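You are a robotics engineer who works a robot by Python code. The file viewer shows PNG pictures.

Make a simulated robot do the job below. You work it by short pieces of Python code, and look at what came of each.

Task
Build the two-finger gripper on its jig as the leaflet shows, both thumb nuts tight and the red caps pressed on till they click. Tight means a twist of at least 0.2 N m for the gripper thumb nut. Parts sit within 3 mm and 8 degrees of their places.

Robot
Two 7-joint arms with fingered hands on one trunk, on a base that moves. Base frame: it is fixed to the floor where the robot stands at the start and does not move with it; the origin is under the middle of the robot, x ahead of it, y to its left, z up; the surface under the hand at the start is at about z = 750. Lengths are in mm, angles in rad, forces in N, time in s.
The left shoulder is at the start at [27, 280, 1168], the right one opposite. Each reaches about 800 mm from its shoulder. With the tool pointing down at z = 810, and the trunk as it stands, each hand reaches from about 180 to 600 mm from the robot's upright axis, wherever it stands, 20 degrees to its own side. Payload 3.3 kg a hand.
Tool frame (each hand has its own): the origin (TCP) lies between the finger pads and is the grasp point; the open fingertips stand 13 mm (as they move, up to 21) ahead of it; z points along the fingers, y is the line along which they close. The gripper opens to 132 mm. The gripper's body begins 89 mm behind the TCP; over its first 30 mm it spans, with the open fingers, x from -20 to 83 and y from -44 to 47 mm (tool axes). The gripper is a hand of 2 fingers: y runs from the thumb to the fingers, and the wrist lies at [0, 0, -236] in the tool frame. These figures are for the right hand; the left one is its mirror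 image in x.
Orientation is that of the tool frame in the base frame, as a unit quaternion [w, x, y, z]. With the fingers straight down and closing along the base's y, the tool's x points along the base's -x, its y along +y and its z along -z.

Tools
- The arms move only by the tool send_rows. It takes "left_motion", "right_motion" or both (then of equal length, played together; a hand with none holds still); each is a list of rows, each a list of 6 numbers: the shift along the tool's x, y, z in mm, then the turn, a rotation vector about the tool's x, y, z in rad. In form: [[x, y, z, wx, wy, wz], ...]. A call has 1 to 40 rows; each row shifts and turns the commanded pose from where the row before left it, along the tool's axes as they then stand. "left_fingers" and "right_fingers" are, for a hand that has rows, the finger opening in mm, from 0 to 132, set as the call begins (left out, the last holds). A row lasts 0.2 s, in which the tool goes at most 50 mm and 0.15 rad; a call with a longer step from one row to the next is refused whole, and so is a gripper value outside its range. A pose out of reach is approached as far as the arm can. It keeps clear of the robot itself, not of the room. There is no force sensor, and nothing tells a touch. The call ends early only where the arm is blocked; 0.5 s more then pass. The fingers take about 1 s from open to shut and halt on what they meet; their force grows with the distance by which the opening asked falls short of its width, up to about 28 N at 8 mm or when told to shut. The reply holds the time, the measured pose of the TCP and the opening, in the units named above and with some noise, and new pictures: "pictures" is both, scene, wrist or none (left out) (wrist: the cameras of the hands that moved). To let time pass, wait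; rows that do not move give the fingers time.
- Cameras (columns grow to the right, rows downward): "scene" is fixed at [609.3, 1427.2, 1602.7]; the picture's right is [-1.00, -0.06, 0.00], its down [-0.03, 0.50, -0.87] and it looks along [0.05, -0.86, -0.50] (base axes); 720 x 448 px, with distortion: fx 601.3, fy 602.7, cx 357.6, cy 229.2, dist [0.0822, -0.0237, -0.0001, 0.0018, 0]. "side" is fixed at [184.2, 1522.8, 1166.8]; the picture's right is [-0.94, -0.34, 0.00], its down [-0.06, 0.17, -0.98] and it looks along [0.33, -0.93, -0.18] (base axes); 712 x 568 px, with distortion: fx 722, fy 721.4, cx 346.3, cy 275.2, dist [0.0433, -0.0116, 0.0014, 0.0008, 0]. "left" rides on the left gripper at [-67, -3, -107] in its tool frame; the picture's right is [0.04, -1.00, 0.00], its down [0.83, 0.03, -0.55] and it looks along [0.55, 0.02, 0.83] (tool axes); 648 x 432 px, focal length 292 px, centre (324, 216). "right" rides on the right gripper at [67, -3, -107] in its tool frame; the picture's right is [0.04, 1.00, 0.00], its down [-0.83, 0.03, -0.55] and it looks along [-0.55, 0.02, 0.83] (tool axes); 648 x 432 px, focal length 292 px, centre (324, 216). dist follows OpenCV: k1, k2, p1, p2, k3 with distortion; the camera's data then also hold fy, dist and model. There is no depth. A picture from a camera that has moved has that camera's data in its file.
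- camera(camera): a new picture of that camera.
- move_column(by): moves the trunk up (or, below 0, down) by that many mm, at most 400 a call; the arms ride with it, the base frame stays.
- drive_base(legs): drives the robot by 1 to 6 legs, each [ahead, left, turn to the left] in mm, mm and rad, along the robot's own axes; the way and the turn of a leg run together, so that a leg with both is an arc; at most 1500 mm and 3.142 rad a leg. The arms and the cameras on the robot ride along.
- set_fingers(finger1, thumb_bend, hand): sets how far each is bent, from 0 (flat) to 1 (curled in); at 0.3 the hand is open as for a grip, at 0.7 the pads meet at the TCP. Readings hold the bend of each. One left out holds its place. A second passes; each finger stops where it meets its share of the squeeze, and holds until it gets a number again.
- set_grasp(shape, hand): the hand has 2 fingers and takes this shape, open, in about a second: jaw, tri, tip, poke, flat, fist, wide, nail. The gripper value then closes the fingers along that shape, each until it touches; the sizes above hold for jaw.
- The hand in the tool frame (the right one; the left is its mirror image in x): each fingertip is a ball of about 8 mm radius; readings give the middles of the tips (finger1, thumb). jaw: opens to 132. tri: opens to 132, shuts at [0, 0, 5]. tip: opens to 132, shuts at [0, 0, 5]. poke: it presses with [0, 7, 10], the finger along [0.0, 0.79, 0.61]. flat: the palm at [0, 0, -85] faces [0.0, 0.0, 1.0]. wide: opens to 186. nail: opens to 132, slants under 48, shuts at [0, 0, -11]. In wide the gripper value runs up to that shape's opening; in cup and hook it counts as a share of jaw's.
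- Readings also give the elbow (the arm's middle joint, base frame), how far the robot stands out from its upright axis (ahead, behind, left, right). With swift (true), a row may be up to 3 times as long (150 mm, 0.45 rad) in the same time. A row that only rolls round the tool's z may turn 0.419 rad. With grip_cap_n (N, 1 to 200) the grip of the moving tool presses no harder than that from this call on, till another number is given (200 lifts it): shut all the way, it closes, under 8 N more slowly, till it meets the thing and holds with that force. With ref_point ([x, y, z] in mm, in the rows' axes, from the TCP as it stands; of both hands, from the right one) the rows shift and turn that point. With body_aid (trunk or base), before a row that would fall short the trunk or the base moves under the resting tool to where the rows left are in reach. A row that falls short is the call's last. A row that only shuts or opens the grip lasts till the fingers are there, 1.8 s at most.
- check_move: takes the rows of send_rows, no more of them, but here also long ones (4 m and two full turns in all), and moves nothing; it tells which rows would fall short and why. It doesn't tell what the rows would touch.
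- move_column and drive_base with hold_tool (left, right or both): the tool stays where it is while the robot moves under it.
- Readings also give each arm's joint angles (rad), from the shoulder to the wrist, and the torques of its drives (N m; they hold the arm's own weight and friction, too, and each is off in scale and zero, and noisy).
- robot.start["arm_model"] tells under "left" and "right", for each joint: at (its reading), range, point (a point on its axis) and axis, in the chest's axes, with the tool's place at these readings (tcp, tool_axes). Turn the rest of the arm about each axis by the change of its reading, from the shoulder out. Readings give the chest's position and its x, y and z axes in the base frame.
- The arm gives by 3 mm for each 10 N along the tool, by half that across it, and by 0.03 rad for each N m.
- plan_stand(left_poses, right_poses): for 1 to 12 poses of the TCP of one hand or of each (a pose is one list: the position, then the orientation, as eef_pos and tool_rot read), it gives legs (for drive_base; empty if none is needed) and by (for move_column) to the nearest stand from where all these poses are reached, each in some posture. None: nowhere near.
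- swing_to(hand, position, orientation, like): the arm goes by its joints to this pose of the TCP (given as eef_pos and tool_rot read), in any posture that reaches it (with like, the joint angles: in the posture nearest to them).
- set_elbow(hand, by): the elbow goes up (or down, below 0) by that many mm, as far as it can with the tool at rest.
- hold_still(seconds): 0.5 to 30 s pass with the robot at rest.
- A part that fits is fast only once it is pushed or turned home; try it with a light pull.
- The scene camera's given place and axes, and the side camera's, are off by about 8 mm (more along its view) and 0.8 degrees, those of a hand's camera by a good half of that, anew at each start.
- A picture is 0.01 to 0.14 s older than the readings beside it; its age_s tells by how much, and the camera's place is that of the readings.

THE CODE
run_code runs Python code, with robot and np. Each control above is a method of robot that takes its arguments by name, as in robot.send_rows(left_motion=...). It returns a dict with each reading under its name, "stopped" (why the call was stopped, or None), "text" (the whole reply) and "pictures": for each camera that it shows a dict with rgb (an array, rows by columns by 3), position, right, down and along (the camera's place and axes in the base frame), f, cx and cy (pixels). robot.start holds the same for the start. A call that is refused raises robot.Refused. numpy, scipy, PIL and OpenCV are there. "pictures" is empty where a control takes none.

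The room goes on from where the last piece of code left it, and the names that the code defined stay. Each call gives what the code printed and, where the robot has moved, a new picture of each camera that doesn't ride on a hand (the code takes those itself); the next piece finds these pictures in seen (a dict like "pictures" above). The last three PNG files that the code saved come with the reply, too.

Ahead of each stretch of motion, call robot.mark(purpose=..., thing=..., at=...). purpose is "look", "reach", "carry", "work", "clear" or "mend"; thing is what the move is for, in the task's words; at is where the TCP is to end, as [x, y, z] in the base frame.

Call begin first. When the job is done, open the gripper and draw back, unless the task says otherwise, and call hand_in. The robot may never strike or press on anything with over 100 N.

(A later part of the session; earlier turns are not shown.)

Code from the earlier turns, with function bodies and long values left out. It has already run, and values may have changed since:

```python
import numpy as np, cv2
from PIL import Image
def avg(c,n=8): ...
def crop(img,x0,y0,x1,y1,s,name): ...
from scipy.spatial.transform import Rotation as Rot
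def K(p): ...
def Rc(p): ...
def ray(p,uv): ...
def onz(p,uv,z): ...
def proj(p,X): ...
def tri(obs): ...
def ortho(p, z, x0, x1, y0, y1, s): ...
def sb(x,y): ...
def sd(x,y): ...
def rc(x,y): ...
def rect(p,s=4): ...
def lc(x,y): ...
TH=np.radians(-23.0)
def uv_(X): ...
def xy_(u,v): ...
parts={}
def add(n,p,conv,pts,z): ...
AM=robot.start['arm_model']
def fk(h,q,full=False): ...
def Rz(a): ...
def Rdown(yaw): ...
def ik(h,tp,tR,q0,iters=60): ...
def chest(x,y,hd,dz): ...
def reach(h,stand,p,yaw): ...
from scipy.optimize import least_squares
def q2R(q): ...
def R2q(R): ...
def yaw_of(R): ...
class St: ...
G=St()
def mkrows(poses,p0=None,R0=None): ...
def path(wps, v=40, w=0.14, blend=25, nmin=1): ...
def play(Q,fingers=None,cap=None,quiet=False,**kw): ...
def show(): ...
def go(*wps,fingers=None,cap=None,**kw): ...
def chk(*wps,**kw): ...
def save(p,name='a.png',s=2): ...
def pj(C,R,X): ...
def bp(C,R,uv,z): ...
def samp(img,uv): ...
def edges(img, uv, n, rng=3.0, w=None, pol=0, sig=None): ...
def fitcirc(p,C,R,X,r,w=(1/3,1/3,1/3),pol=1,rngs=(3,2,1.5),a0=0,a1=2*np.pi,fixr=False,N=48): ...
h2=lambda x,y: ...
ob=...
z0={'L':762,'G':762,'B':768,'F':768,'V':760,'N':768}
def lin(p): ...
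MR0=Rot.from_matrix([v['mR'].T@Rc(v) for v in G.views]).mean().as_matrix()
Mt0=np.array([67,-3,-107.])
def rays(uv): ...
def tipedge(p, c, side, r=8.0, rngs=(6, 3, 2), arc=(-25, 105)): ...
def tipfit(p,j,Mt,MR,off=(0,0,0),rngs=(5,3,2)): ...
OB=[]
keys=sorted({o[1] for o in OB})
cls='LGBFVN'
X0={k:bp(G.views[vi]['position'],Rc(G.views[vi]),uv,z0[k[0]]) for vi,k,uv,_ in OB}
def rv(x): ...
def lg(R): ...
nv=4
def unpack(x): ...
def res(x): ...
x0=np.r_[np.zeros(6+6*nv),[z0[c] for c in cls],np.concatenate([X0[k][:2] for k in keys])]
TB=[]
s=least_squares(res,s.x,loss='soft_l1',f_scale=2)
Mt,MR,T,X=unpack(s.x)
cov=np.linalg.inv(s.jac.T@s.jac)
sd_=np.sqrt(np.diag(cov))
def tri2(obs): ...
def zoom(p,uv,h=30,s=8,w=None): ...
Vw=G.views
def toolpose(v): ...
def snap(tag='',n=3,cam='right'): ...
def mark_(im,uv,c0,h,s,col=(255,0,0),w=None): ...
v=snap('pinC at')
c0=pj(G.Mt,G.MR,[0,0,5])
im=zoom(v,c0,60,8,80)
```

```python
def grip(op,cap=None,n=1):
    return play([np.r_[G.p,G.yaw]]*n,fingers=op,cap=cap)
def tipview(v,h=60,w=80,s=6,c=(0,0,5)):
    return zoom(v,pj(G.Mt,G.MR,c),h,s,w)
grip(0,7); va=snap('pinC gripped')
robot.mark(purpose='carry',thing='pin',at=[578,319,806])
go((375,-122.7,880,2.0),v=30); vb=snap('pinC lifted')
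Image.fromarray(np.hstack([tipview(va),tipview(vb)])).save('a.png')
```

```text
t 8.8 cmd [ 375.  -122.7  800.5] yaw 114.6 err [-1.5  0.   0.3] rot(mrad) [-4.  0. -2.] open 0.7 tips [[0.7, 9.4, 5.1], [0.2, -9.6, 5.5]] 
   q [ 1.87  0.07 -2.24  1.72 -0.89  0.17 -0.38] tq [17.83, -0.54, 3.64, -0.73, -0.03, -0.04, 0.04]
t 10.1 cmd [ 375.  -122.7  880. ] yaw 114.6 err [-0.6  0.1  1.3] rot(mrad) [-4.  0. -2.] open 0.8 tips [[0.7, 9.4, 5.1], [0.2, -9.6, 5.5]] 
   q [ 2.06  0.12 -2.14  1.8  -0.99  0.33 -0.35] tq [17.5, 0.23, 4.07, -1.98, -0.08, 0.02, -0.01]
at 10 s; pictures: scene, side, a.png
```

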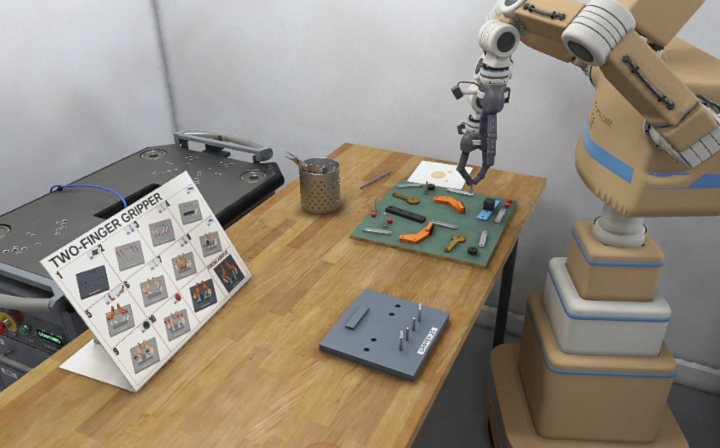

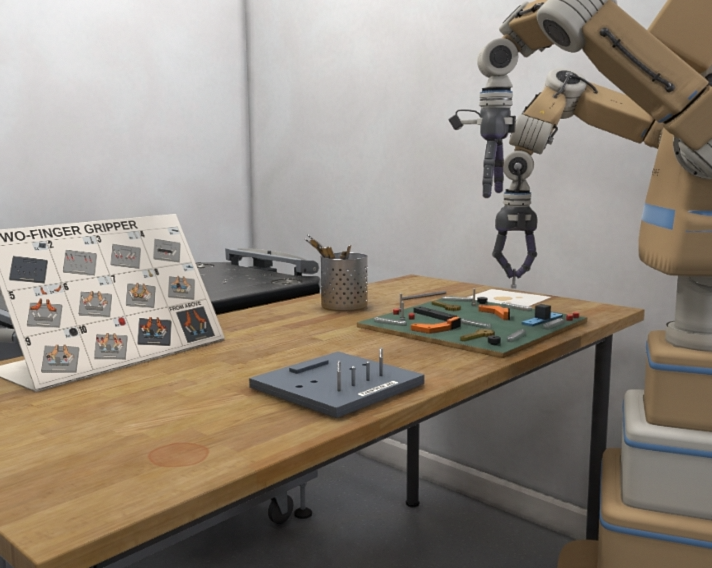

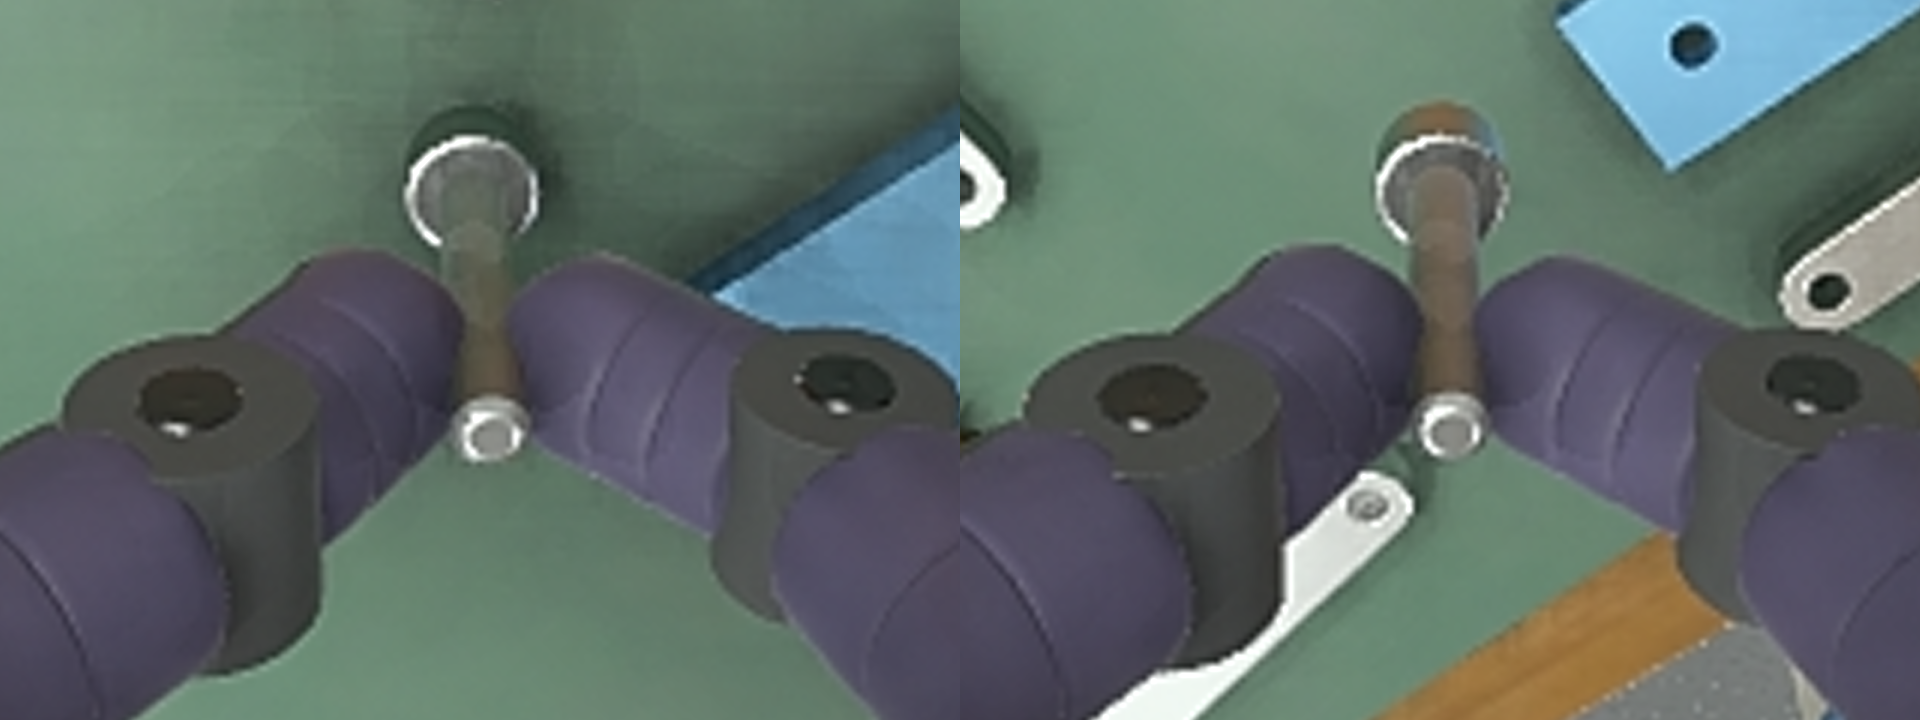

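```python
def track(h,stand,pts,q0):
    c,Rch=chest(*stand); q=np.array(q0,float); old=AM[h]['range'][6]; AM[h]['range'][6]=[-99,99]; allok=True
    for p in pts:
        q,ok=ik(h,Rch.T@(np.array(p)-c),Rch.T@Rdown(TH+np.pi),q,iters=25)
    AM[h]['range'][6]=old
    return q,ok
def arc(stand,a,b,n=8):
    c,Rch=chest(*stand); s=(c+Rch@np.array([15.4,-280,0]))[:2]
    da,db=a[:2]-s,b[:2]-s; ta,tb=np.arctan2(da[1],da[0]),np.arctan2(db[1],db[0])
    return [np.r_[s+((1-t)*np.linalg.norm(da)+t*np.linalg.norm(db))*np.array([np.cos(ta+(tb-ta)*t),np.sin(ta+(tb-ta)*t)]),(1-t)*a[2]+t*b[2]] for t in np.linspace(0,1,n)]
lo,hi=np.array(AM['right']['range']).T
for deg,u0,v0 in [(30,80,520),(40,80,500),(35,90,500)]:
    st=(*xy_(u0,v0),TH+np.radians(deg),0); a=np.r_[xy_(400,580),850]
    qa,ok=track('right',st,[a]*3,[1.96,0.09,-2.21,1.74,-0.92,0.24,-0.38])
    out=[]
    for n in parts:
        p=parts[n].mean(0).copy(); p[2]=775 if n[0] not in 'HPp' else 800
        q,ok=track('right',st,arc(st,a,p),qa)
        out.append('%s:%s'%(n,('%.2f'%np.min(np.minimum(q-lo,hi-q)[[0,1,2,3,5]])) if ok else 'NO'))
    print(deg,u0,v0,np.round(st,2),qa,'\n',' '.join(out))
print(robot.plan_stand(right_poses=[[645,470,810]+R2q(Rdown(2.)),[533,372,810]+R2q(Rdown(2.))])['text'])
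print(G.last['robot x, y, heading'],G.last['stands out'],G.last['chest position'])
```

```text
30 80 520 [276.82 447.4    0.12   0.  ] [ 2.05  0.04 -2.19  2.   -0.85  0.18 -0.73] 
 pinA:0.00 pinB:0.00 pinC:0.25 pinD:0.10 L1:0.00 L2:0.00 L3:0.39 L4:0.55 L5:0.03 L6:0.03 G1:NO G2:0.00 bar:0.04 F1:0.02 F2:0.47 cov:0.08 N1:NO N2:0.00 C1:0.00 C2:0.00 C3:0.01 C4:0.06 H1:0.13 H2:0.23 H3:0.27 H4:0.23 P1:0.12 P2:0.20 P3:0.28 P4:0.34
40 80 500 [269.01 428.99   0.3    0.  ] [ 2.05  0.16 -2.21  2.13 -0.88  0.11 -0.58] 
 pinA:0.32 pinB:0.07 pinC:0.02 pinD:0.55 L1:0.02 L2:NO L3:0.19 L4:0.31 L5:0.00 L6:0.01 G1:NO G2:0.37 bar:0.49 F1:0.24 F2:0.19 cov:0.02 N1:NO N2:0.33 C1:0.23 C2:0.04 C3:0.01 C4:0.03 H1:0.29 H2:0.30 H3:0.26 H4:0.22 P1:0.24 P2:0.31 P3:0.36 P4:0.27
35 90 500 [278.21 425.09   0.21   0.  ] [ 2.05  0.06 -2.18  2.04 -0.87  0.16 -0.63] 
 pinA:0.03 pinB:0.00 pinC:0.06 pinD:0.60 L1:0.00 L2:NO L3:0.29 L4:0.36 L5:0.00 L6:0.04 G1:NO G2:0.15 bar:0.28 F1:0.07 F2:0.29 cov:0.01 N1:NO N2:0.27 C1:0.05 C2:0.00 C3:0.02 C4:0.00 H1:0.16 H2:0.26 H3:0.28 H4:0.25 P1:0.14 P2:0.21 P3:0.28 P4:0.34
legs: [[300.0, 450.0, 0.0]]
by: -100.0
[5.2, 0.4, 0.001] [481.0, 280.0, 353.0, 357.0] [11.5, 0.7, 1166.1]
at 10 s; pictures: scene, side
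```

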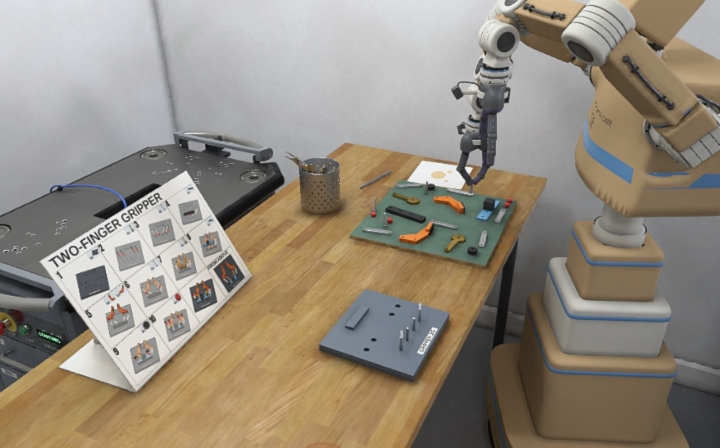

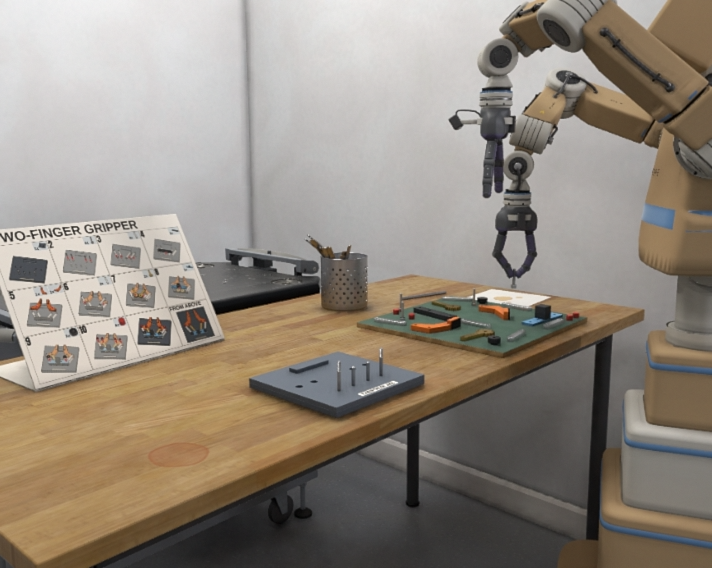

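```python
def R2(a): return np.array([[np.cos(a),-np.sin(a)],[np.sin(a),np.cos(a)]])
def Vm(t): return np.eye(2) if abs(t)<1e-6 else np.array([[np.sin(t),-(1-np.cos(t))],[1-np.cos(t),np.sin(t)]])/t
def drive(legs):
    b0=np.array(G.last['robot x, y, heading']); r=robot.drive_base(legs=legs); G.last=r
    b1=np.array(r['robot x, y, heading']); d=b1[2]-b0[2]
    G.p=np.r_[b1[:2]+R2(d)@(G.p[:2]-b0[:2]),G.p[2]]; G.yaw+=d; G.R=G.tilt@Rdown(G.yaw)
    print('base',b1,r['stopped']); show(); return r
STAND=np.array([269,429,0.297])
b=np.array(G.last['robot x, y, heading']); l1=np.array([40,110.]); t1=STAND[2]-b[2]
m=b[:2]+R2(b[2])@Vm(t1)@l1; l2=R2(-STAND[2])@(STAND[:2]-m); print(l1,l2)
r=drive([[*l1,t1],[*l2,0]]); print(r['text'])
v=snap('jig1'); save(v,'a.png')
```

```text
[ 40. 110.] [322.1  230.11]
base [257.1  429.7    0.31] None
t 14.1 cmd [646.82 424.5  880.  ] yaw 132.2 err [1.88 0.4  1.  ] rot(mrad) [-1. -2. -1.] open 0.8 tips [[0.7, 9.4, 5.1], [0.2, -9.6, 5.5]] 
   q [ 2.06  0.12 -2.13  1.8  -0.99  0.33 -0.35] tq [16.65, 0.16, 3.98, -2.22, 0.19, -0.03, -0.02]
time_s: 14.1
left_eef_pos: [588.7, 668.2, 1081.4]
left_tool_rot: [0.0, -0.152, 0.988, 0.001]
left_opening: 132.0
left_shape: jaw
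left_bend: [0.3, 0.3]
left_fingertips: [[-0.7, 74.3, 5.4], [-1.2, -75.2, 5.5]]
left_joint angles: [2.379, 0.12, -1.897, 1.463, -1.466, 0.782, -1.887]
left_joint torques: [10.98, 1.76, 3.24, -3.09, 0.08, 0.01, -0.07]
left_elbow: [400.1, 777.6, 1366.3]
right_eef_pos: [648.7, 424.9, 881.0]
right_tool_rot: [0.0, 0.914, -0.405, 0.001]
right_opening: 0.8
right_shape: jaw
right_bend: [0.69, 0.7]
right_fingertips: [[0.7, 9.4, 5.1], [0.2, -9.6, 5.5]]
right_joint angles: [2.059, 0.124, -2.135, 1.803, -0.99, 0.325, -0.353]
right_joint torques: [16.65, 0.16, 3.98, -2.22, 0.19, -0.03, -0.02]
right_elbow: [627.2, 239.1, 1280.3]
trunk travel left (down, up): [-448.0, 313.0]
robot x, y, heading: [257.1, 429.7, 0.309]
stands out: [480.0, 294.0, 353.0, 357.0]
chest position: [268.7, 432.2, 1166.4]
chest axes: [[0.9527, 0.3016, -0.0376], [-0.3018, 0.9534, 0.0005], [0.036, 0.0109, 0.9993]]
at 14 s; pictures: scene, side, a.png
```

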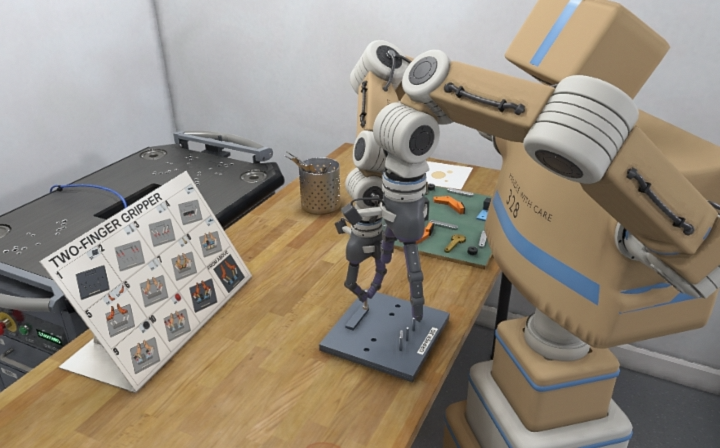

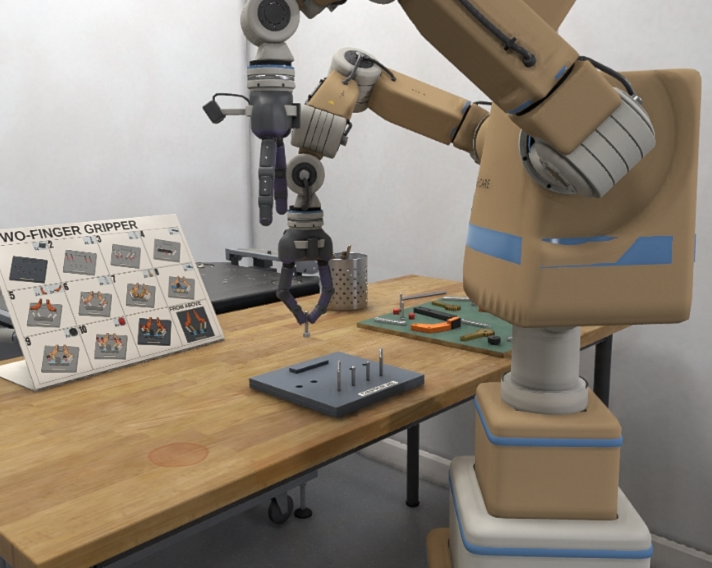

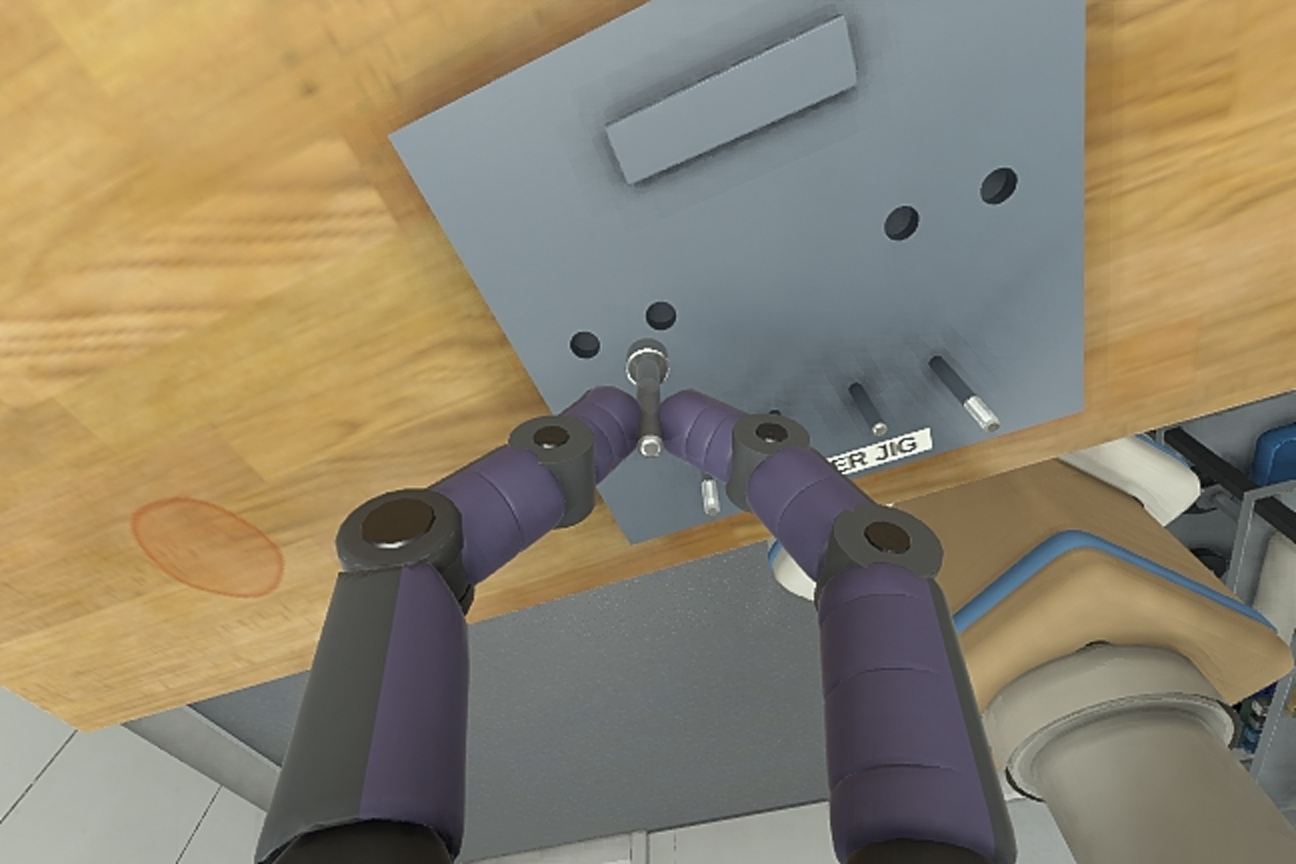

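```python
G.p=np.array([648.2,424.8,880.3])
vj1=v
C,R=v['C'],v['Rw']
Hs=[]
for z in (770,):
  for q in [(585,344),(661,315),(901,222),(998,185)]:
    X_,r_,rms,fr=fitcirc({'rgb':lin(v)},C,R,bp(C,R,h2(*q),z),6.5); Hs.append(X_); print(X_,r_,rms,fr)
Hs=np.array(Hs); print(np.linalg.norm(np.diff(Hs,axis=0),axis=1), np.degrees(np.arctan2(*(Hs[0]-Hs[3])[1::-1]))-90)
for q in [(389,134),(630,545),(1084,411),(606,125),(845,15),(857,85),(631,185),(937,364),(856,391)]: print(q,bp(C,R,h2(*q),770))
Image.fromarray(np.vstack([zoom(v,h2(930,400),35,8,70),zoom(v,h2(950,205),30,8,70)])).save('a.png')
```

```text
[646.34 464.31 770.  ] 6.1618296672496955 0.07165800555892135 1.0
[632.87 433.23 770.  ] 6.156636089249185 0.07322115875369974 1.0
[594.98 345.73 770.  ] 6.219794739263431 0.06518722006791919 1.0
[581.43 314.56 770.  ] 6.20519197517763 0.08281326312677888 1.0
[33.87 95.35 33.99] -23.43622553092034
(389, 134) [745.28 451.13 770.  ]
(630, 545) [553.89 535.05 770.  ]
(1084, 411) [465.44 333.32 770.  ]
(606, 125) [694.34 397.66 770.  ]
(845, 15) [661.78 323.71 770.  ]
(857, 85) [643.48 331.84 770.  ]
(631, 185) [675.27 405.59 770.  ]
(937, 364) [533.54 366.87 770.  ]
(856, 391) [547.07 398.44 770.  ]
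at 14 s; pictures: a.png
```

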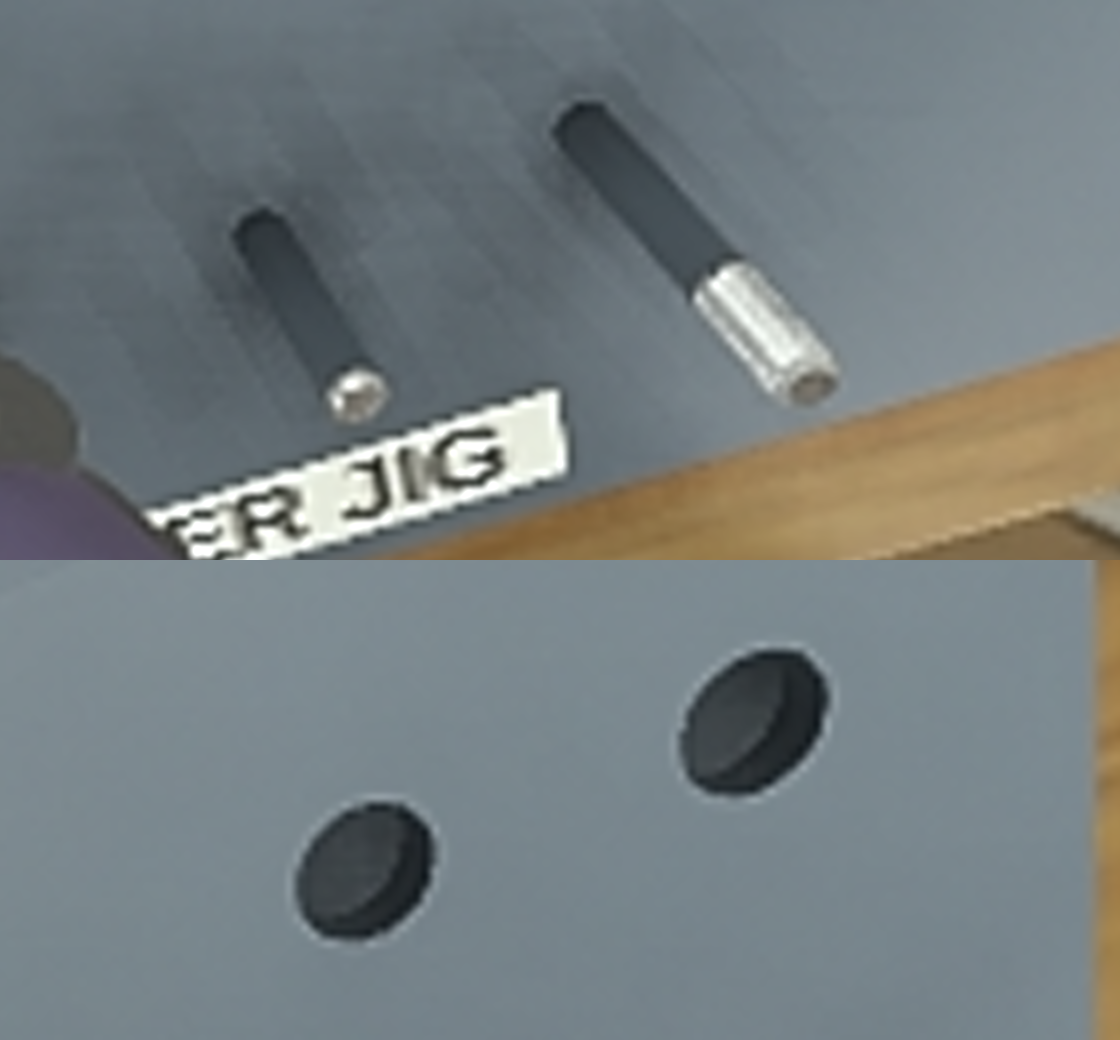

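```python
I3=np.eye(3)
def circ(c,r,N=36,a0=0,a1=2*np.pi):
    full=abs(a1-a0-2*np.pi)<1e-9
    a=np.linspace(a0,a1,N,endpoint=not full); d=np.c_[np.cos(a),np.sin(a),0*a]
    return np.array(c,float)+r*d,np.c_[-np.sin(a),np.cos(a),0*a],d
def seg(a,b,out,N=20):
    a,b=np.array(a,float),np.array(b,float); t=(np.arange(N)+.5)[:,None]/N
    return a+t*(b-a),np.tile((b-a)/np.linalg.norm(b-a),(N,1)),np.tile(np.array(out,float),(N,1))
def cat(*fs): return tuple(np.vstack([f[i] for f in fs]) for i in range(3))
def sil(cam,c,r,z0,z1,N=10):
    # silhouettes of an upright cylinder; cam = camera place in the object's frame
    d=np.array(cam[:2])-c[:2]; D=np.linalg.norm(d); a=np.arctan2(d[1],d[0]); b=np.arccos(min(1,r/D)); out=[]
    for s in(1,-1):
        o=np.array([np.cos(a+s*b),np.sin(a+s*b),0]); q=np.r_[c[:2],0]+r*o
        out.append(seg(q+[0,0,z0],q+[0,0,z1],o,N))
    return cat(*out)
def arcto(cam,c,r,half,N=16,away=False):
    d=np.array(cam[:2])-c[:2]; a=np.arctan2(d[1],d[0])+(np.pi if away else 0)
    return circ(c,r,N,a-half,a+half)
def grp(view,C,R,f,w=(1/3,1/3,1/3),pol=0,wt=1.,name='',thr=2.5,occ=None,g=True):
    P_,T_,O_=f; uv=pj(C,R,P_); t=pj(C,R,P_+.01*T_)-uv; n=np.c_[t[:,1],-t[:,0]]; n/=np.linalg.norm(n,axis=1,keepdims=True)+1e-12
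    n*=np.where(((pj(C,R,P_+.01*O_)-uv)*n).sum(1)<0,-1,1)[:,None]
    return dict(v=view,uv=uv,n=n,w=w,pol=pol,wt=wt,name=name,thr=thr,front=((P_-C)@R)[:,2]>20,occ=occ,g=g)
def capsule_mask(m,a,b,r):
    for t in np.linspace(0,1,14):
        c=G.MR.T@((1-t)*np.array(a,float)+t*np.array(b,float)-G.Mt)
        if c[2]<15: continue
        d=c/np.linalg.norm(c); e1=np.cross([0,1,0],d); e1/=np.linalg.norm(e1); e2=np.cross(d,e1); an=np.linspace(0,6.283,20)[:,None]
        q=d+np.tan(np.arcsin(min(.9,r/np.linalg.norm(c))))*(np.cos(an)*e1+np.sin(an)*e2)
        if (q[:,2]>.05).all(): cv2.fillConvexPoly(m,pj(0,I3,q).round().astype(np.int32),1)
def fmask(v):
    if 'fm' not in v:
        m=np.zeros((432,648),np.uint8)
        for j,s in((0,1),(1,-1)):
            t=v['tips'][j]; y=abs(t[1]); k=(y-9)/66.
            j2=[0,s*(y+17-12*k),t[2]-19-6*k]; j1=[0,s*(y+31-27*k),t[2]-48-6*k]; j0=[0,s*30,-100]
            capsule_mask(m,[0,t[1],t[2]],j2,10.3); capsule_mask(m,j2,j1,13); capsule_mask(m,j1,j0,14.5)
            capsule_mask(m,np.array(j2)+[6,0,0],np.array(j2)-[6,0,0],11.5); capsule_mask(m,np.array(j1)+[8,0,0],np.array(j1)-[8,0,0],13)
        v['fm']=m
    return v['fm']
def inmask(m,uv):
    u=np.clip(uv[:,0].round().astype(int),0,647); w=np.clip(uv[:,1].round().astype(int),0,431); return m[w,u]>0
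def rapid(gen,x0,prior,rngs=(5,3,2,1.5),sig=.25,verbose=True):
    x=np.array(x0,float)
    for rng in rngs:
        gs=gen(x); M=[]
        for g in gs:
            img=lin(g['v']) if g['g'] else g['v']['rgb']
            e,m=edges(img,g['uv'],g['n'],rng,g['w'],g['pol'],sig=rng*1.2)
            ok=(m>g['thr'])&g['front']&~inmask(fmask(g['v']),g['uv'])
            if g['occ'] is not None: ok&=~inmask(g['occ'],g['uv'])
            if ok.sum()>4: ok&=m>.2*np.median(m[ok])
            M.append((e,ok,g['n']))
        def f(x):
            return np.concatenate([prior(x)]+[(((g['uv']-e)*n).sum(1)*g['wt']/sig)[ok] for g,(e,ok,n) in zip(gen(x),M)])
        npr=len(prior(x))
        def loss(z):
            c=(max(1.,rng/2.))**2*2.; t=1+z/c; rho=np.vstack([c*np.log(t),1/t,-1/(c*t*t)*0]); rho[0,:npr]=z[:npr]; rho[1,:npr]=1; return rho
        s=least_squares(f,x,loss=loss,diff_step=None,x_scale=1.,max_nfev=15); x=s.x
    gs=gen(x); st={}
    for g,(e,ok,n) in zip(gs,M):
        g['e'],g['ok']=e,ok; st.setdefault(g['name'],[]).append(((e-g['uv'])*n).sum(1)[ok])
    if verbose: print('  '.join('%s n%d %+.2f/%.2f'%(k,len(a),np.median(a),1.48*np.median(np.abs(a-np.median(a)))) for k,a in((k,np.concatenate(a)) for k,a in st.items()) if len(a)))
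    try: sd=np.sqrt(np.diag(np.linalg.inv(s.jac.T@s.jac)))
    except: sd=x*np.nan
    return x,sd,gs
def draw(v,gs,c0=(324,216),h=216,w=324,s=2.5):
    im=zoom(v,c0,h,s,w).copy(); c0=np.array(c0,float)
    for g in gs:
        if g['v'] is not v: continue
        for k,q in enumerate(g['uv']):
            if not g['front'][k] or np.abs(q).max()>2000: continue
            ok=g['ok'][k] if 'ok' in g else True
            x,y=((q-c0+[w,h])*s).round().astype(int).tolist(); cv2.circle(im,(x,y),1 if s<6 else 2,(255,0,0) if ok else (255,255,0),-1)
    return im
def out(*ims,name='a.png',ax=1): Image.fromarray(np.concatenate(ims,ax)).save(name)
HJ=np.array([[63.44,81.73],[63.44,47.73],[63.44,-47.73],[63.44,-81.73]]); PJ=np.array([[0,52.15],[0,18.15],[0,-18.15],[0,-52.15]])
JY=np.radians(-23.44); JO=np.r_[Hs.mean(0)[:2]-R2(JY)@[63.44,0],770.]
def W2J(X): return (np.asarray(X)-JO)@Rz(JY)
def J2W(X): return np.asarray(X)@Rz(JY).T+JO
print(JO)
for q in [(389,134),(630,545),(1084,411),(928,428),(933,450)]: print(q,W2J(bp(C,R,h2(*q),770)))
for q in [(606,125),(845,15),(857,85),(631,185)]: print(q,W2J(bp(C,R,h2(*q),778)))
im=vj1['rgb'].copy(); im[fmask(vj1)>0]//=2
im2=Vw[1]['rgb'].copy(); im2[fmask(Vw[1])>0]//=2
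im3=Vw[3]['rgb'].copy(); im3[fmask(Vw[3])>0]//=2
im4=Vw[2]['rgb'].copy(); im4[fmask(Vw[2])>0]//=2
out(np.hstack([im,im2]),np.hstack([im3,im4]),ax=0)
```

```text
[555.7  414.69 770.  ]
(389, 134) [159.44 108.84   0.  ]
(630, 545) [-49.54 109.7    0.  ]
(1084, 411) [ -50.45 -110.56    0.  ]
(928, 428) [-33.31 -44.88   0.  ]
(933, 450) [-46.86 -45.42   0.  ]
(606, 125) [134.6   38.72   8.  ]
(845, 15) [134.16 -39.16   8.  ]
(857, 85) [114.86 -38.98   8.  ]
(631, 185) [114.7   38.42   8.  ]
at 14 s; pictures: a.png
```

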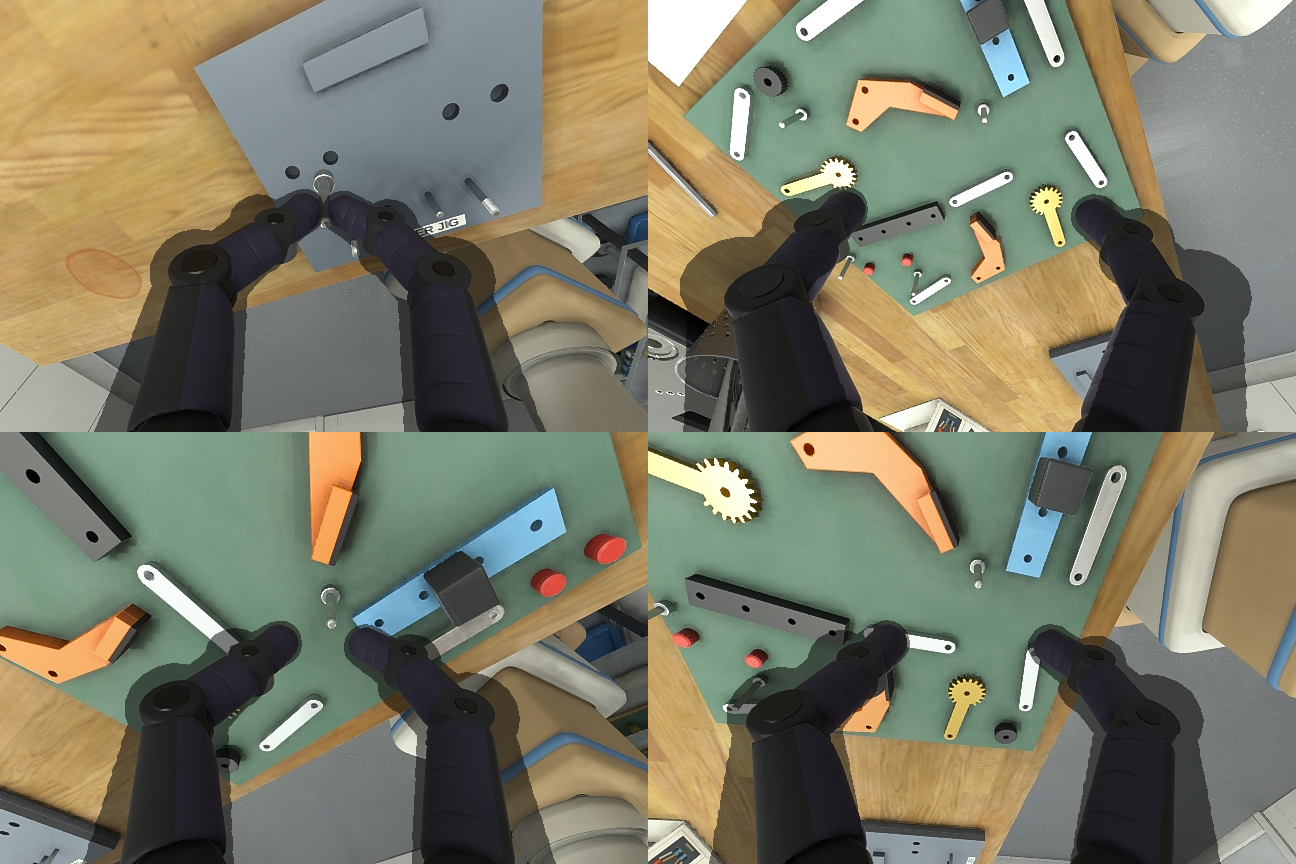

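```python
JM=dict(x0=-50,x1=160,y=110,hr=6.25,lx0=-47,lx1=-33,ly=45,gx0=115,gx1=135,gy=39,gz=8,pr=3.0)
G.holes=[0,1,2,3]; G.postz=0.
def jig_groups(v,C,R,m=None,occ=None,holes=None,posts=True,ledge=True):
    m=m or JM; gs=[]; x0,x1,y=m['x0'],m['x1'],m['y']; B=(0,0,1)
    for nm,a,b,o in [('e-x',(x0,-y+3,0),(x0,y-3,0),(-1,0,0)),('e+x',(x1,-y+3,0),(x1,y-3,0),(1,0,0)),('e+y',(x0+3,y,0),(x1-3,y,0),(0,1,0)),('e-y',(x0+3,-y,0),(x1-3,-y,0),(0,-1,0))]:
        gs.append(grp(v,C,R,seg(a,b,o,50),B,-1,.7,nm,occ=occ))
    for i in (G.holes if holes is None else holes): gs.append(grp(v,C,R,circ([*HJ[i],0],m['hr'],32),B,1,1,'H%d'%i,occ=occ))
    a,b,y=m['lx0'],m['lx1'],m['ly']
    gs.append(grp(v,C,R,cat(seg((a,-y+1,0),(a,y-1,0),(-1,0,0),20),seg((b,-y+1,0),(b,y-1,0),(1,0,0),20),seg((a+1,y,0),(b-1,y,0),(0,1,0),5),seg((a+1,-y,0),(b-1,-y,0),(0,-1,0),5)),(1,0,0),-1,.4,'lab',occ=occ))
    if posts:
        gs.append(grp(v,C,R,cat(*[sil(C,q,m['pr'],G.postz+2,27,8) for q in PJ]),B,1,.6,'post',occ=occ))
    return gs
def campose(v,x): return v['C0']+x[:3], rv(x[3:6]/1000)@v['R0']
def loc_jig(v,occ=None,rngs=(8,4,2,1.5),extra=None,**kw):
    v['C0'],v['R0']=W2J(v['C']),Rz(JY).T@v['Rw']
    def gen(x):
        C,R=campose(v,x); return jig_groups(v,C,R,occ=occ,**kw)+(extra(C,R) if extra else [])
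    x,sd,gs=rapid(gen,np.zeros(6),lambda x:np.r_[x[:3]/3,x[3:]/6],rngs)
    v['CJ'],v['RJ']=campose(v,x); v['gs']=gs
    tR=v['RJ']@G.MR.T; v['tJ']=v['CJ']-tR@G.Mt; v['tRJ']=tR
    print('jig fit d',x,'sd',sd,'\n  tcpJ',v['tJ'],'tool-cmd',J2W(v['tJ'])-v['cp'],(1000*lg(Rz(JY)@tR@v['cR'].T)).round(1))
    return gs
gs=loc_jig(vj1); out(draw(vj1,gs))
# mat views
def hole_groups(v,C,R,keys_):
    gs=[]
    for k in keys_:
        u=pj(C,R,X[k])
        if ((X[k]-C)@R)[2]>50 and 8<u[0]<640 and 8<u[1]<424: gs.append(grp(v,C,R,circ(X[k],3.28,24),pol=1,name=k))
    return gs
def loc_mat(v,ks=None,rngs=(5,3,2,1.5)):
    v['C0'],v['R0']=v['C'].copy(),v['Rw'].copy()
    ks=[g['name'] for g in hole_groups(v,v['C'],v['Rw'],ks or list(X))]
    def gen(x):
        C,R=campose(v,x); return [grp(v,C,R,circ(X[k],3.28,24),pol=1,name=k) for k in ks]
    x,sd,gs=rapid(gen,np.zeros(6),lambda x:np.r_[x[:3]/1.5,x[3:]/4],rngs); v['C'],v['Rw']=campose(v,x)
    tR=v['Rw']@G.MR.T; v['tW']=v['C']-tR@G.Mt
    print('mat fit d',x,'sd',sd,'\n  tool-cmd',v['tW']-v['cp'],(1000*lg(tR@v['cR'].T)).round(1)); return gs
for i in (4,5,6): gs=loc_mat(Vw[i],['B1','B2','L3b','L2a','L2b','V1','V2','V4','G1b','L6a','F2a','F1a'] if i==6 else ['B1','L3b','L2a','L2b','V2','V4','G1b'][:7 if i==4 else 6])
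```

```text
e-x n32 +0.03/0.16  e+x n21 -0.12/0.04  e+y n36 -0.03/0.04  e-y n38 -0.09/0.16  H0 n32 -0.10/0.16  H1 n32 -0.10/0.12  H2 n32 -0.01/0.13  H3 n32 -0.07/0.10  lab n21 -0.14/0.34  post n31 -0.01/0.14
jig fit d [ 0.22 -0.72  0.72  2.63 -0.38 -1.67] sd [0.16 0.2  0.09 0.73 0.72 0.34] 
  tcpJ [ 81.85  45.83 112.03] tool-cmd [ 2.21 -0.32  2.03] [ 0.5 -3.4 -2.1]
B1 n24 -0.10/0.09  L3b n24 +0.05/0.18  L2a n24 -0.11/0.19  L2b n24 -0.25/0.11  V2 n24 -0.07/0.16  V4 n24 -0.07/0.09
mat fit d [-0.03 -0.09  0.12 -1.27  0.61  1.63] sd [0.14 0.07 0.03 0.37 0.57 0.26] 
  tool-cmd [-1.58 -0.07  0.03] [-4.4 -0.3  1. ]
B1 n24 -0.14/0.07  L3b n24 +0.04/0.16  L2a n24 -0.12/0.12  L2b n24 -0.18/0.21  V2 n24 -0.14/0.12  V4 n24 -0.06/0.14
mat fit d [-0.16 -0.15  0.19 -0.8  -0.88  0.99] sd [0.14 0.08 0.04 0.39 0.57 0.26] 
  tool-cmd [-1.46  0.01  0.28] [-3.8 -2.3  0.3]
B1 n24 -0.12/0.09  B2 n24 -0.15/0.08  L3b n24 +0.01/0.09  L2a n24 +0.01/0.17  L2b n24 -0.20/0.20  V1 n24 -0.15/0.11  V2 n24 -0.11/0.11  V4 n24 -0.16/0.14  L6a n9 -0.46/0.14  F1a n24 -0.15/0.15
mat fit d [-0.44  0.24 -0.15  1.72 -1.38  0.87] sd [0.17 0.11 0.06 0.45 0.6  0.22] 
  tool-cmd [-1.02  0.34  0.94] [-1.7 -2.3  0.4]
at 14 s; pictures: a.png
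```

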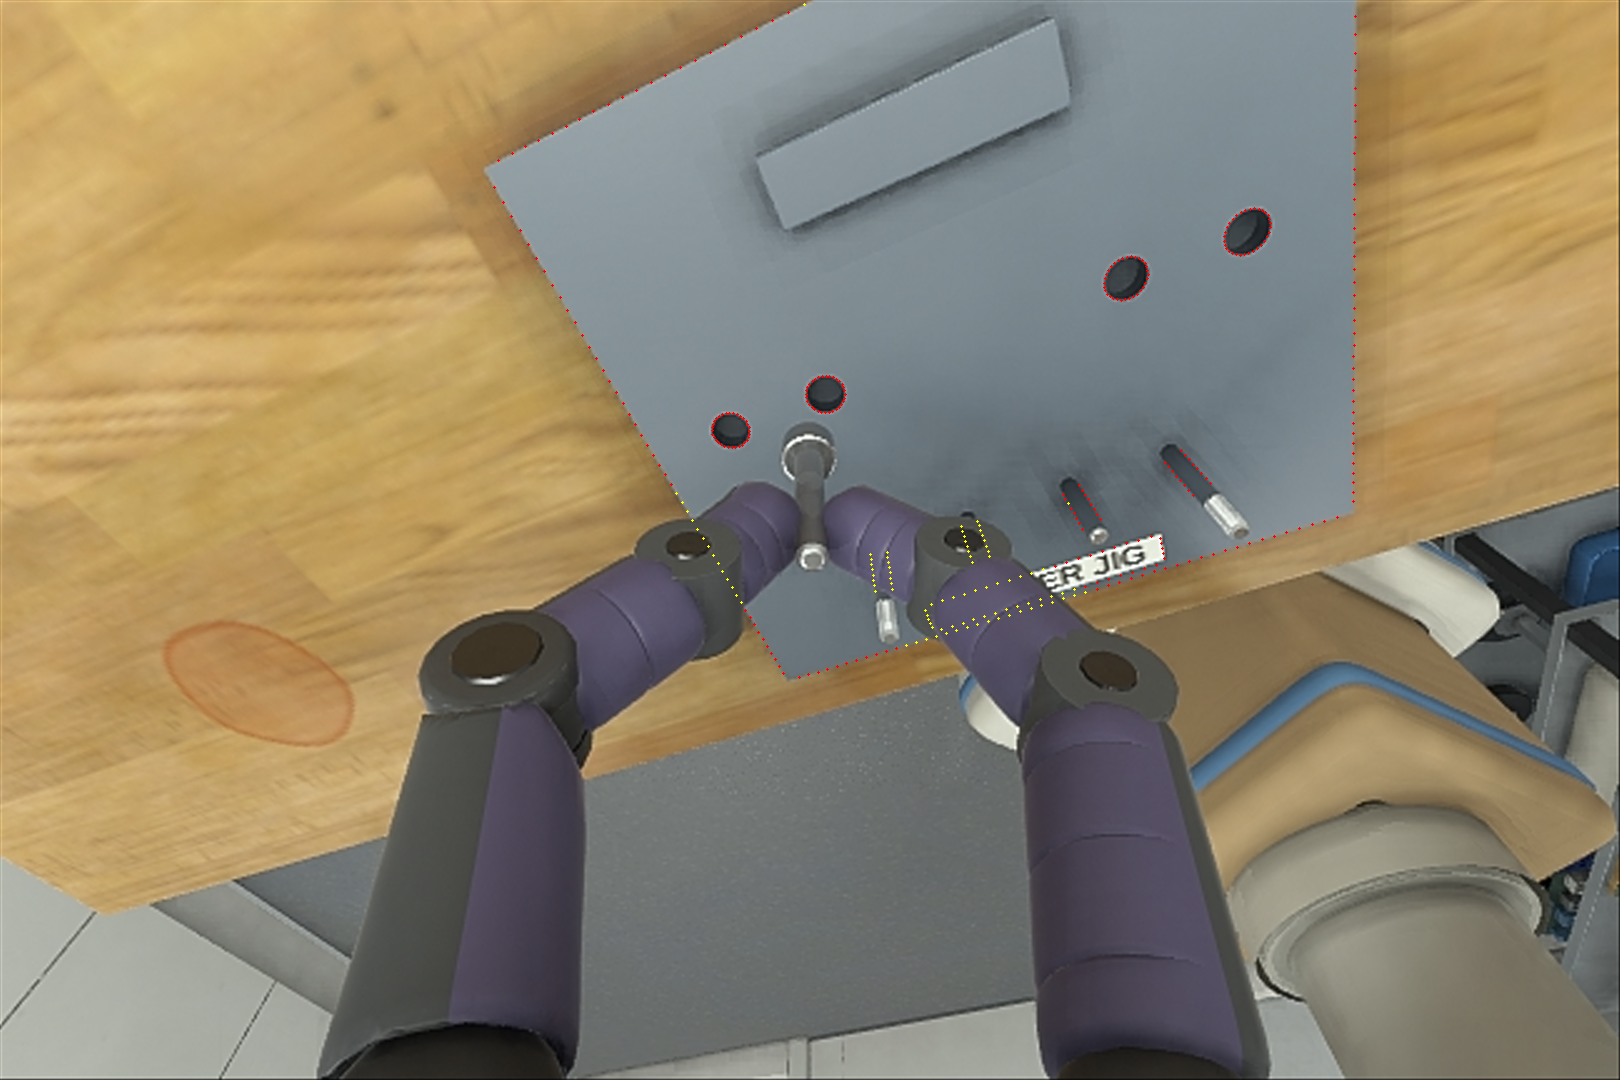

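```python
def gen(x):
    gs=[]
    for v in (Vw[2],Vw[3],Vw[4]):
        C,R=v['C'],v['Rw']; c=np.r_[x[:2],0]
        gs.append(grp(v,C,R,arcto(C,c+[0,0,x[2]],6.0,1.2),(0,1,0),1,name='bot',thr=1.))
        gs.append(grp(v,C,R,arcto(C,c+[0,0,x[3]],x[4],2.4,30),pol=-1,name='rim'))
        gs.append(grp(v,C,R,arcto(C,c+[0,0,x[5]],x[6],3.14,24),pol=1,name='tip'))
    for v in (Vw[3],Vw[4]):
        C,R=v['C'],v['Rw']; gs.append(grp(v,C,R,sil(C,c,x[7],780,800,12),(0,1,0),1,name='sh',thr=1.))
    return gs
x0=np.array([374.3,-122.8,761,767,6,805.5,1.7,3.0])
x,sd,gs=rapid(gen,x0,lambda x:(x-x0)/3,(2,1.5,1.2)); print(x,sd)
out(*[draw(v,gs,pj(v['C'],v['Rw'],[374.3,-122.8,784]),36,16,14) for v in (Vw[2],Vw[3],Vw[4])])
```

```text
bot n47 -0.02/0.09  rim n88 +0.01/0.19  tip n54 -0.05/0.33  sh n33 -0.05/0.64
[ 374.26 -123.08  763.11  769.75    6.01  806.95    1.38    2.88] [0.03 0.06 0.18 0.15 0.02 0.12 0.02 0.03]
at 14 s; pictures: a.png
```

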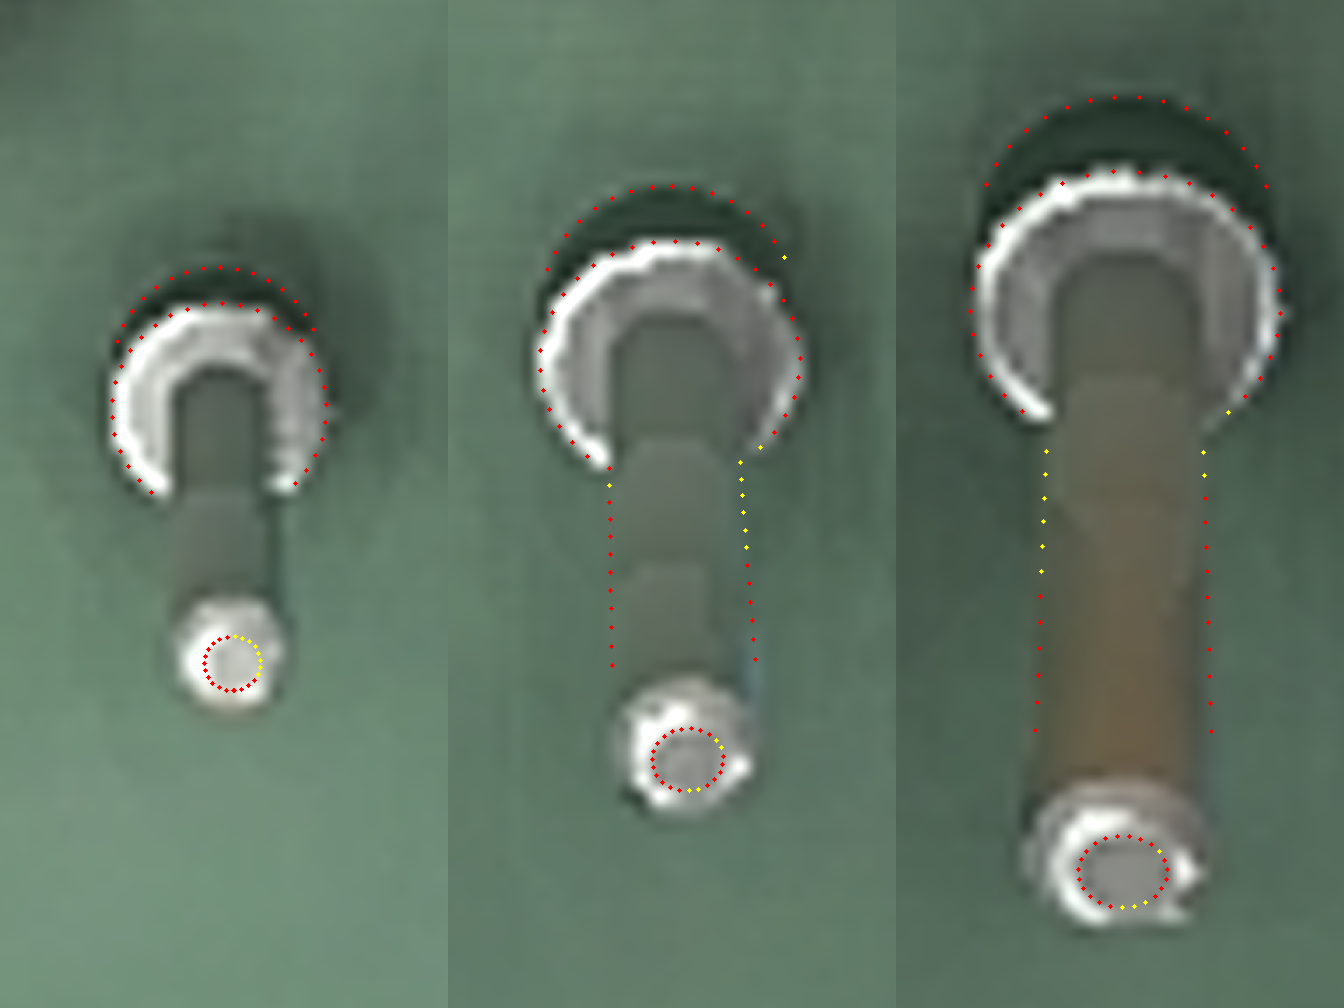

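```python
FL=np.diag([1.,-1,-1])  # upright object axes in the tool frame
def pin_groups(v,C,R,wt=1):
    return [grp(v,C,R,arcto(C,np.zeros(3),6.0,1.2),None,0,.7*wt,name='bot',thr=2.),
            grp(v,C,R,arcto(C,np.array([0,0,6.65]),6.0,2.3,30),pol=-1,wt=.7*wt,name='rim'),
            grp(v,C,R,arcto(C,np.array([0,0,43.85]),1.38,3.14,24),pol=1,wt=.5*wt,name='tip')]
def fit_pin_hand(v,zb,xy0=(0,0),rngs=(3,2,1.5)):
    v2=dict(v); v2['fm']=np.zeros((432,648),np.uint8)
    def pose(x): return x[:3],rv([x[3]/1000,x[4]/1000,0])@FL
    def gen(x):
        o,Ro=pose(x); return pin_groups(v2,Ro.T@(G.Mt-o),Ro.T@G.MR)
    x,sd,gs=rapid(gen,[*xy0,zb,0,0],lambda x:np.r_[x[:2]/3,(x[2]-zb)/.15,x[3:]/50],rngs)
    o,Ro=pose(x); print('pin in hand bot',o,'tip',o+Ro[:,2]*43.85,'tilt',x[3:],'sd',sd)
    for g in gs: g['v']=v
    v['pin']=(o,Ro); v['pgs']=gs; return o,Ro
tR=Vw[5]['Rw']@G.MR.T; print(tR.T@(np.array([374.26,-123.08,763.11])-Vw[5]['tW']))
zb=Vw[5]['tW'][2]-763.11
for v in (Vw[5],Vw[6],vj1): o,Ro=fit_pin_hand(v,zb)
def toolpose(v):
    tp=(3*v['mp']+v['position']-v['mR']@Mt0)/4
    tR=Rot.from_matrix([v['mR'],Rc(v)@MR0.T,v['cR']]).mean([1.5,1,.3]).as_matrix()
    return tp,tR
def heldmask(v,pts,r=8):
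    m=np.zeros((432,648),np.uint8)
    for a,b in pts: capsule_mask(m,a,b,r)
    return m
def pin_err(v,i):
    o,Ro=fit_pin_hand(v,G.zb,G.pxy); G.pxy=o[:2]
    gs=loc_jig(v,occ=heldmask(v,[(o,o+Ro[:,2]*44)],7.5))
    b=v['tJ']+v['tRJ']@o; ax=v['tRJ']@Ro[:,2]; e=b-np.r_[HJ[i],0]
    print('HEAD - socket',e,'axis',ax)
    out(draw(v,gs+v['pgs'],s=2.),draw(v,gs+v['pgs'],pj(G.Mt,G.MR,[0,0,25]),43.2,30,10))
    return e
G.zb=zb; G.pxy=o[:2]
robot.mark(purpose='carry',thing='pin',at=J2W(np.r_[HJ[0],31]).tolist())
off=J2W(vj1['tJ']+vj1['tRJ']@o)-G.p; print(off)
tgt=J2W(np.r_[HJ[0],8])-off
go((*(tgt+[0,0,30]),G.yaw),(*tgt,G.yaw),v=25,blend=15)
v=snap('H1 hover'); e=pin_err(v,0)
```

```text
[ 0.49 -0.47 37.67]
bot n13 -0.14/0.18  rim n30 +0.13/0.13  tip n20 +0.26/0.15
pin in hand bot [ 0.55 -1.01 37.63] tip [ 0.76  0.77 -6.19] tilt [40.7  -4.83] sd [0.09 0.05 0.15 2.26 2.78]
bot n16 -0.07/0.12  rim n24 +0.06/0.15  tip n19 +0.21/0.17
pin in hand bot [ 0.77 -0.03 37.65] tip [ 1.18  0.72 -6.19] tilt [17.18 -9.49] sd [0.09 0.05 0.15 2.29 2.77]
bot n16 -0.09/0.09  rim n25 +0.12/0.13  tip n20 +0.27/0.15
pin in hand bot [ 0.92  0.01 37.64] tip [ 1.27  0.78 -6.2 ] tilt [17.51 -8.02] sd [0.09 0.05 0.15 2.23 2.77]
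[  1.56  -1.29 -35.91]
t 15.7 cmd [644.86 465.73 813.91] yaw 132.2 err [2.94 1.27 1.09] rot(mrad) [-3. -3. -1.] open 0.3 tips [[0.2, 10.1, 5.6], [0.2, -9.6, 5.5]] 
   q [ 1.87 -0.04 -2.19  1.58 -0.94  0.26 -0.38] tq [17.88, 0.02, 4.01, -1.55, -0.02, 0.03, 0.03]
bot n15 +0.06/0.11  rim n29 -0.00/0.13  tip n19 +0.22/0.15
pin in hand bot [ 0.98 -0.19 37.65] tip [ 1.4   0.99 -6.18] tilt [26.85 -9.51] sd [0.09 0.05 0.15 2.2  2.78]
e-x n28 -0.04/0.27  e+y n42 -0.02/0.17  H0 n12 -0.12/0.12  H1 n32 -0.06/0.11  H2 n32 -0.08/0.08  H3 n11 +0.05/0.08  lab n25 -0.51/1.14  post n40 -0.02/0.14
jig fit d [-0.31 -2.29 -0.16  3.41  2.03 -1.64] sd [0.09 0.15 0.09 0.71 0.57 0.39] 
  tcpJ [63.27 82.95 45.13] tool-cmd [ 1.89 -0.11  1.21] [ 0.4 -2.3 -2.4]
HEAD - socket [0.88 1.04 7.48] axis [-0.   -0.03  1.  ]
at 16 s; pictures: scene, side, a.png
```

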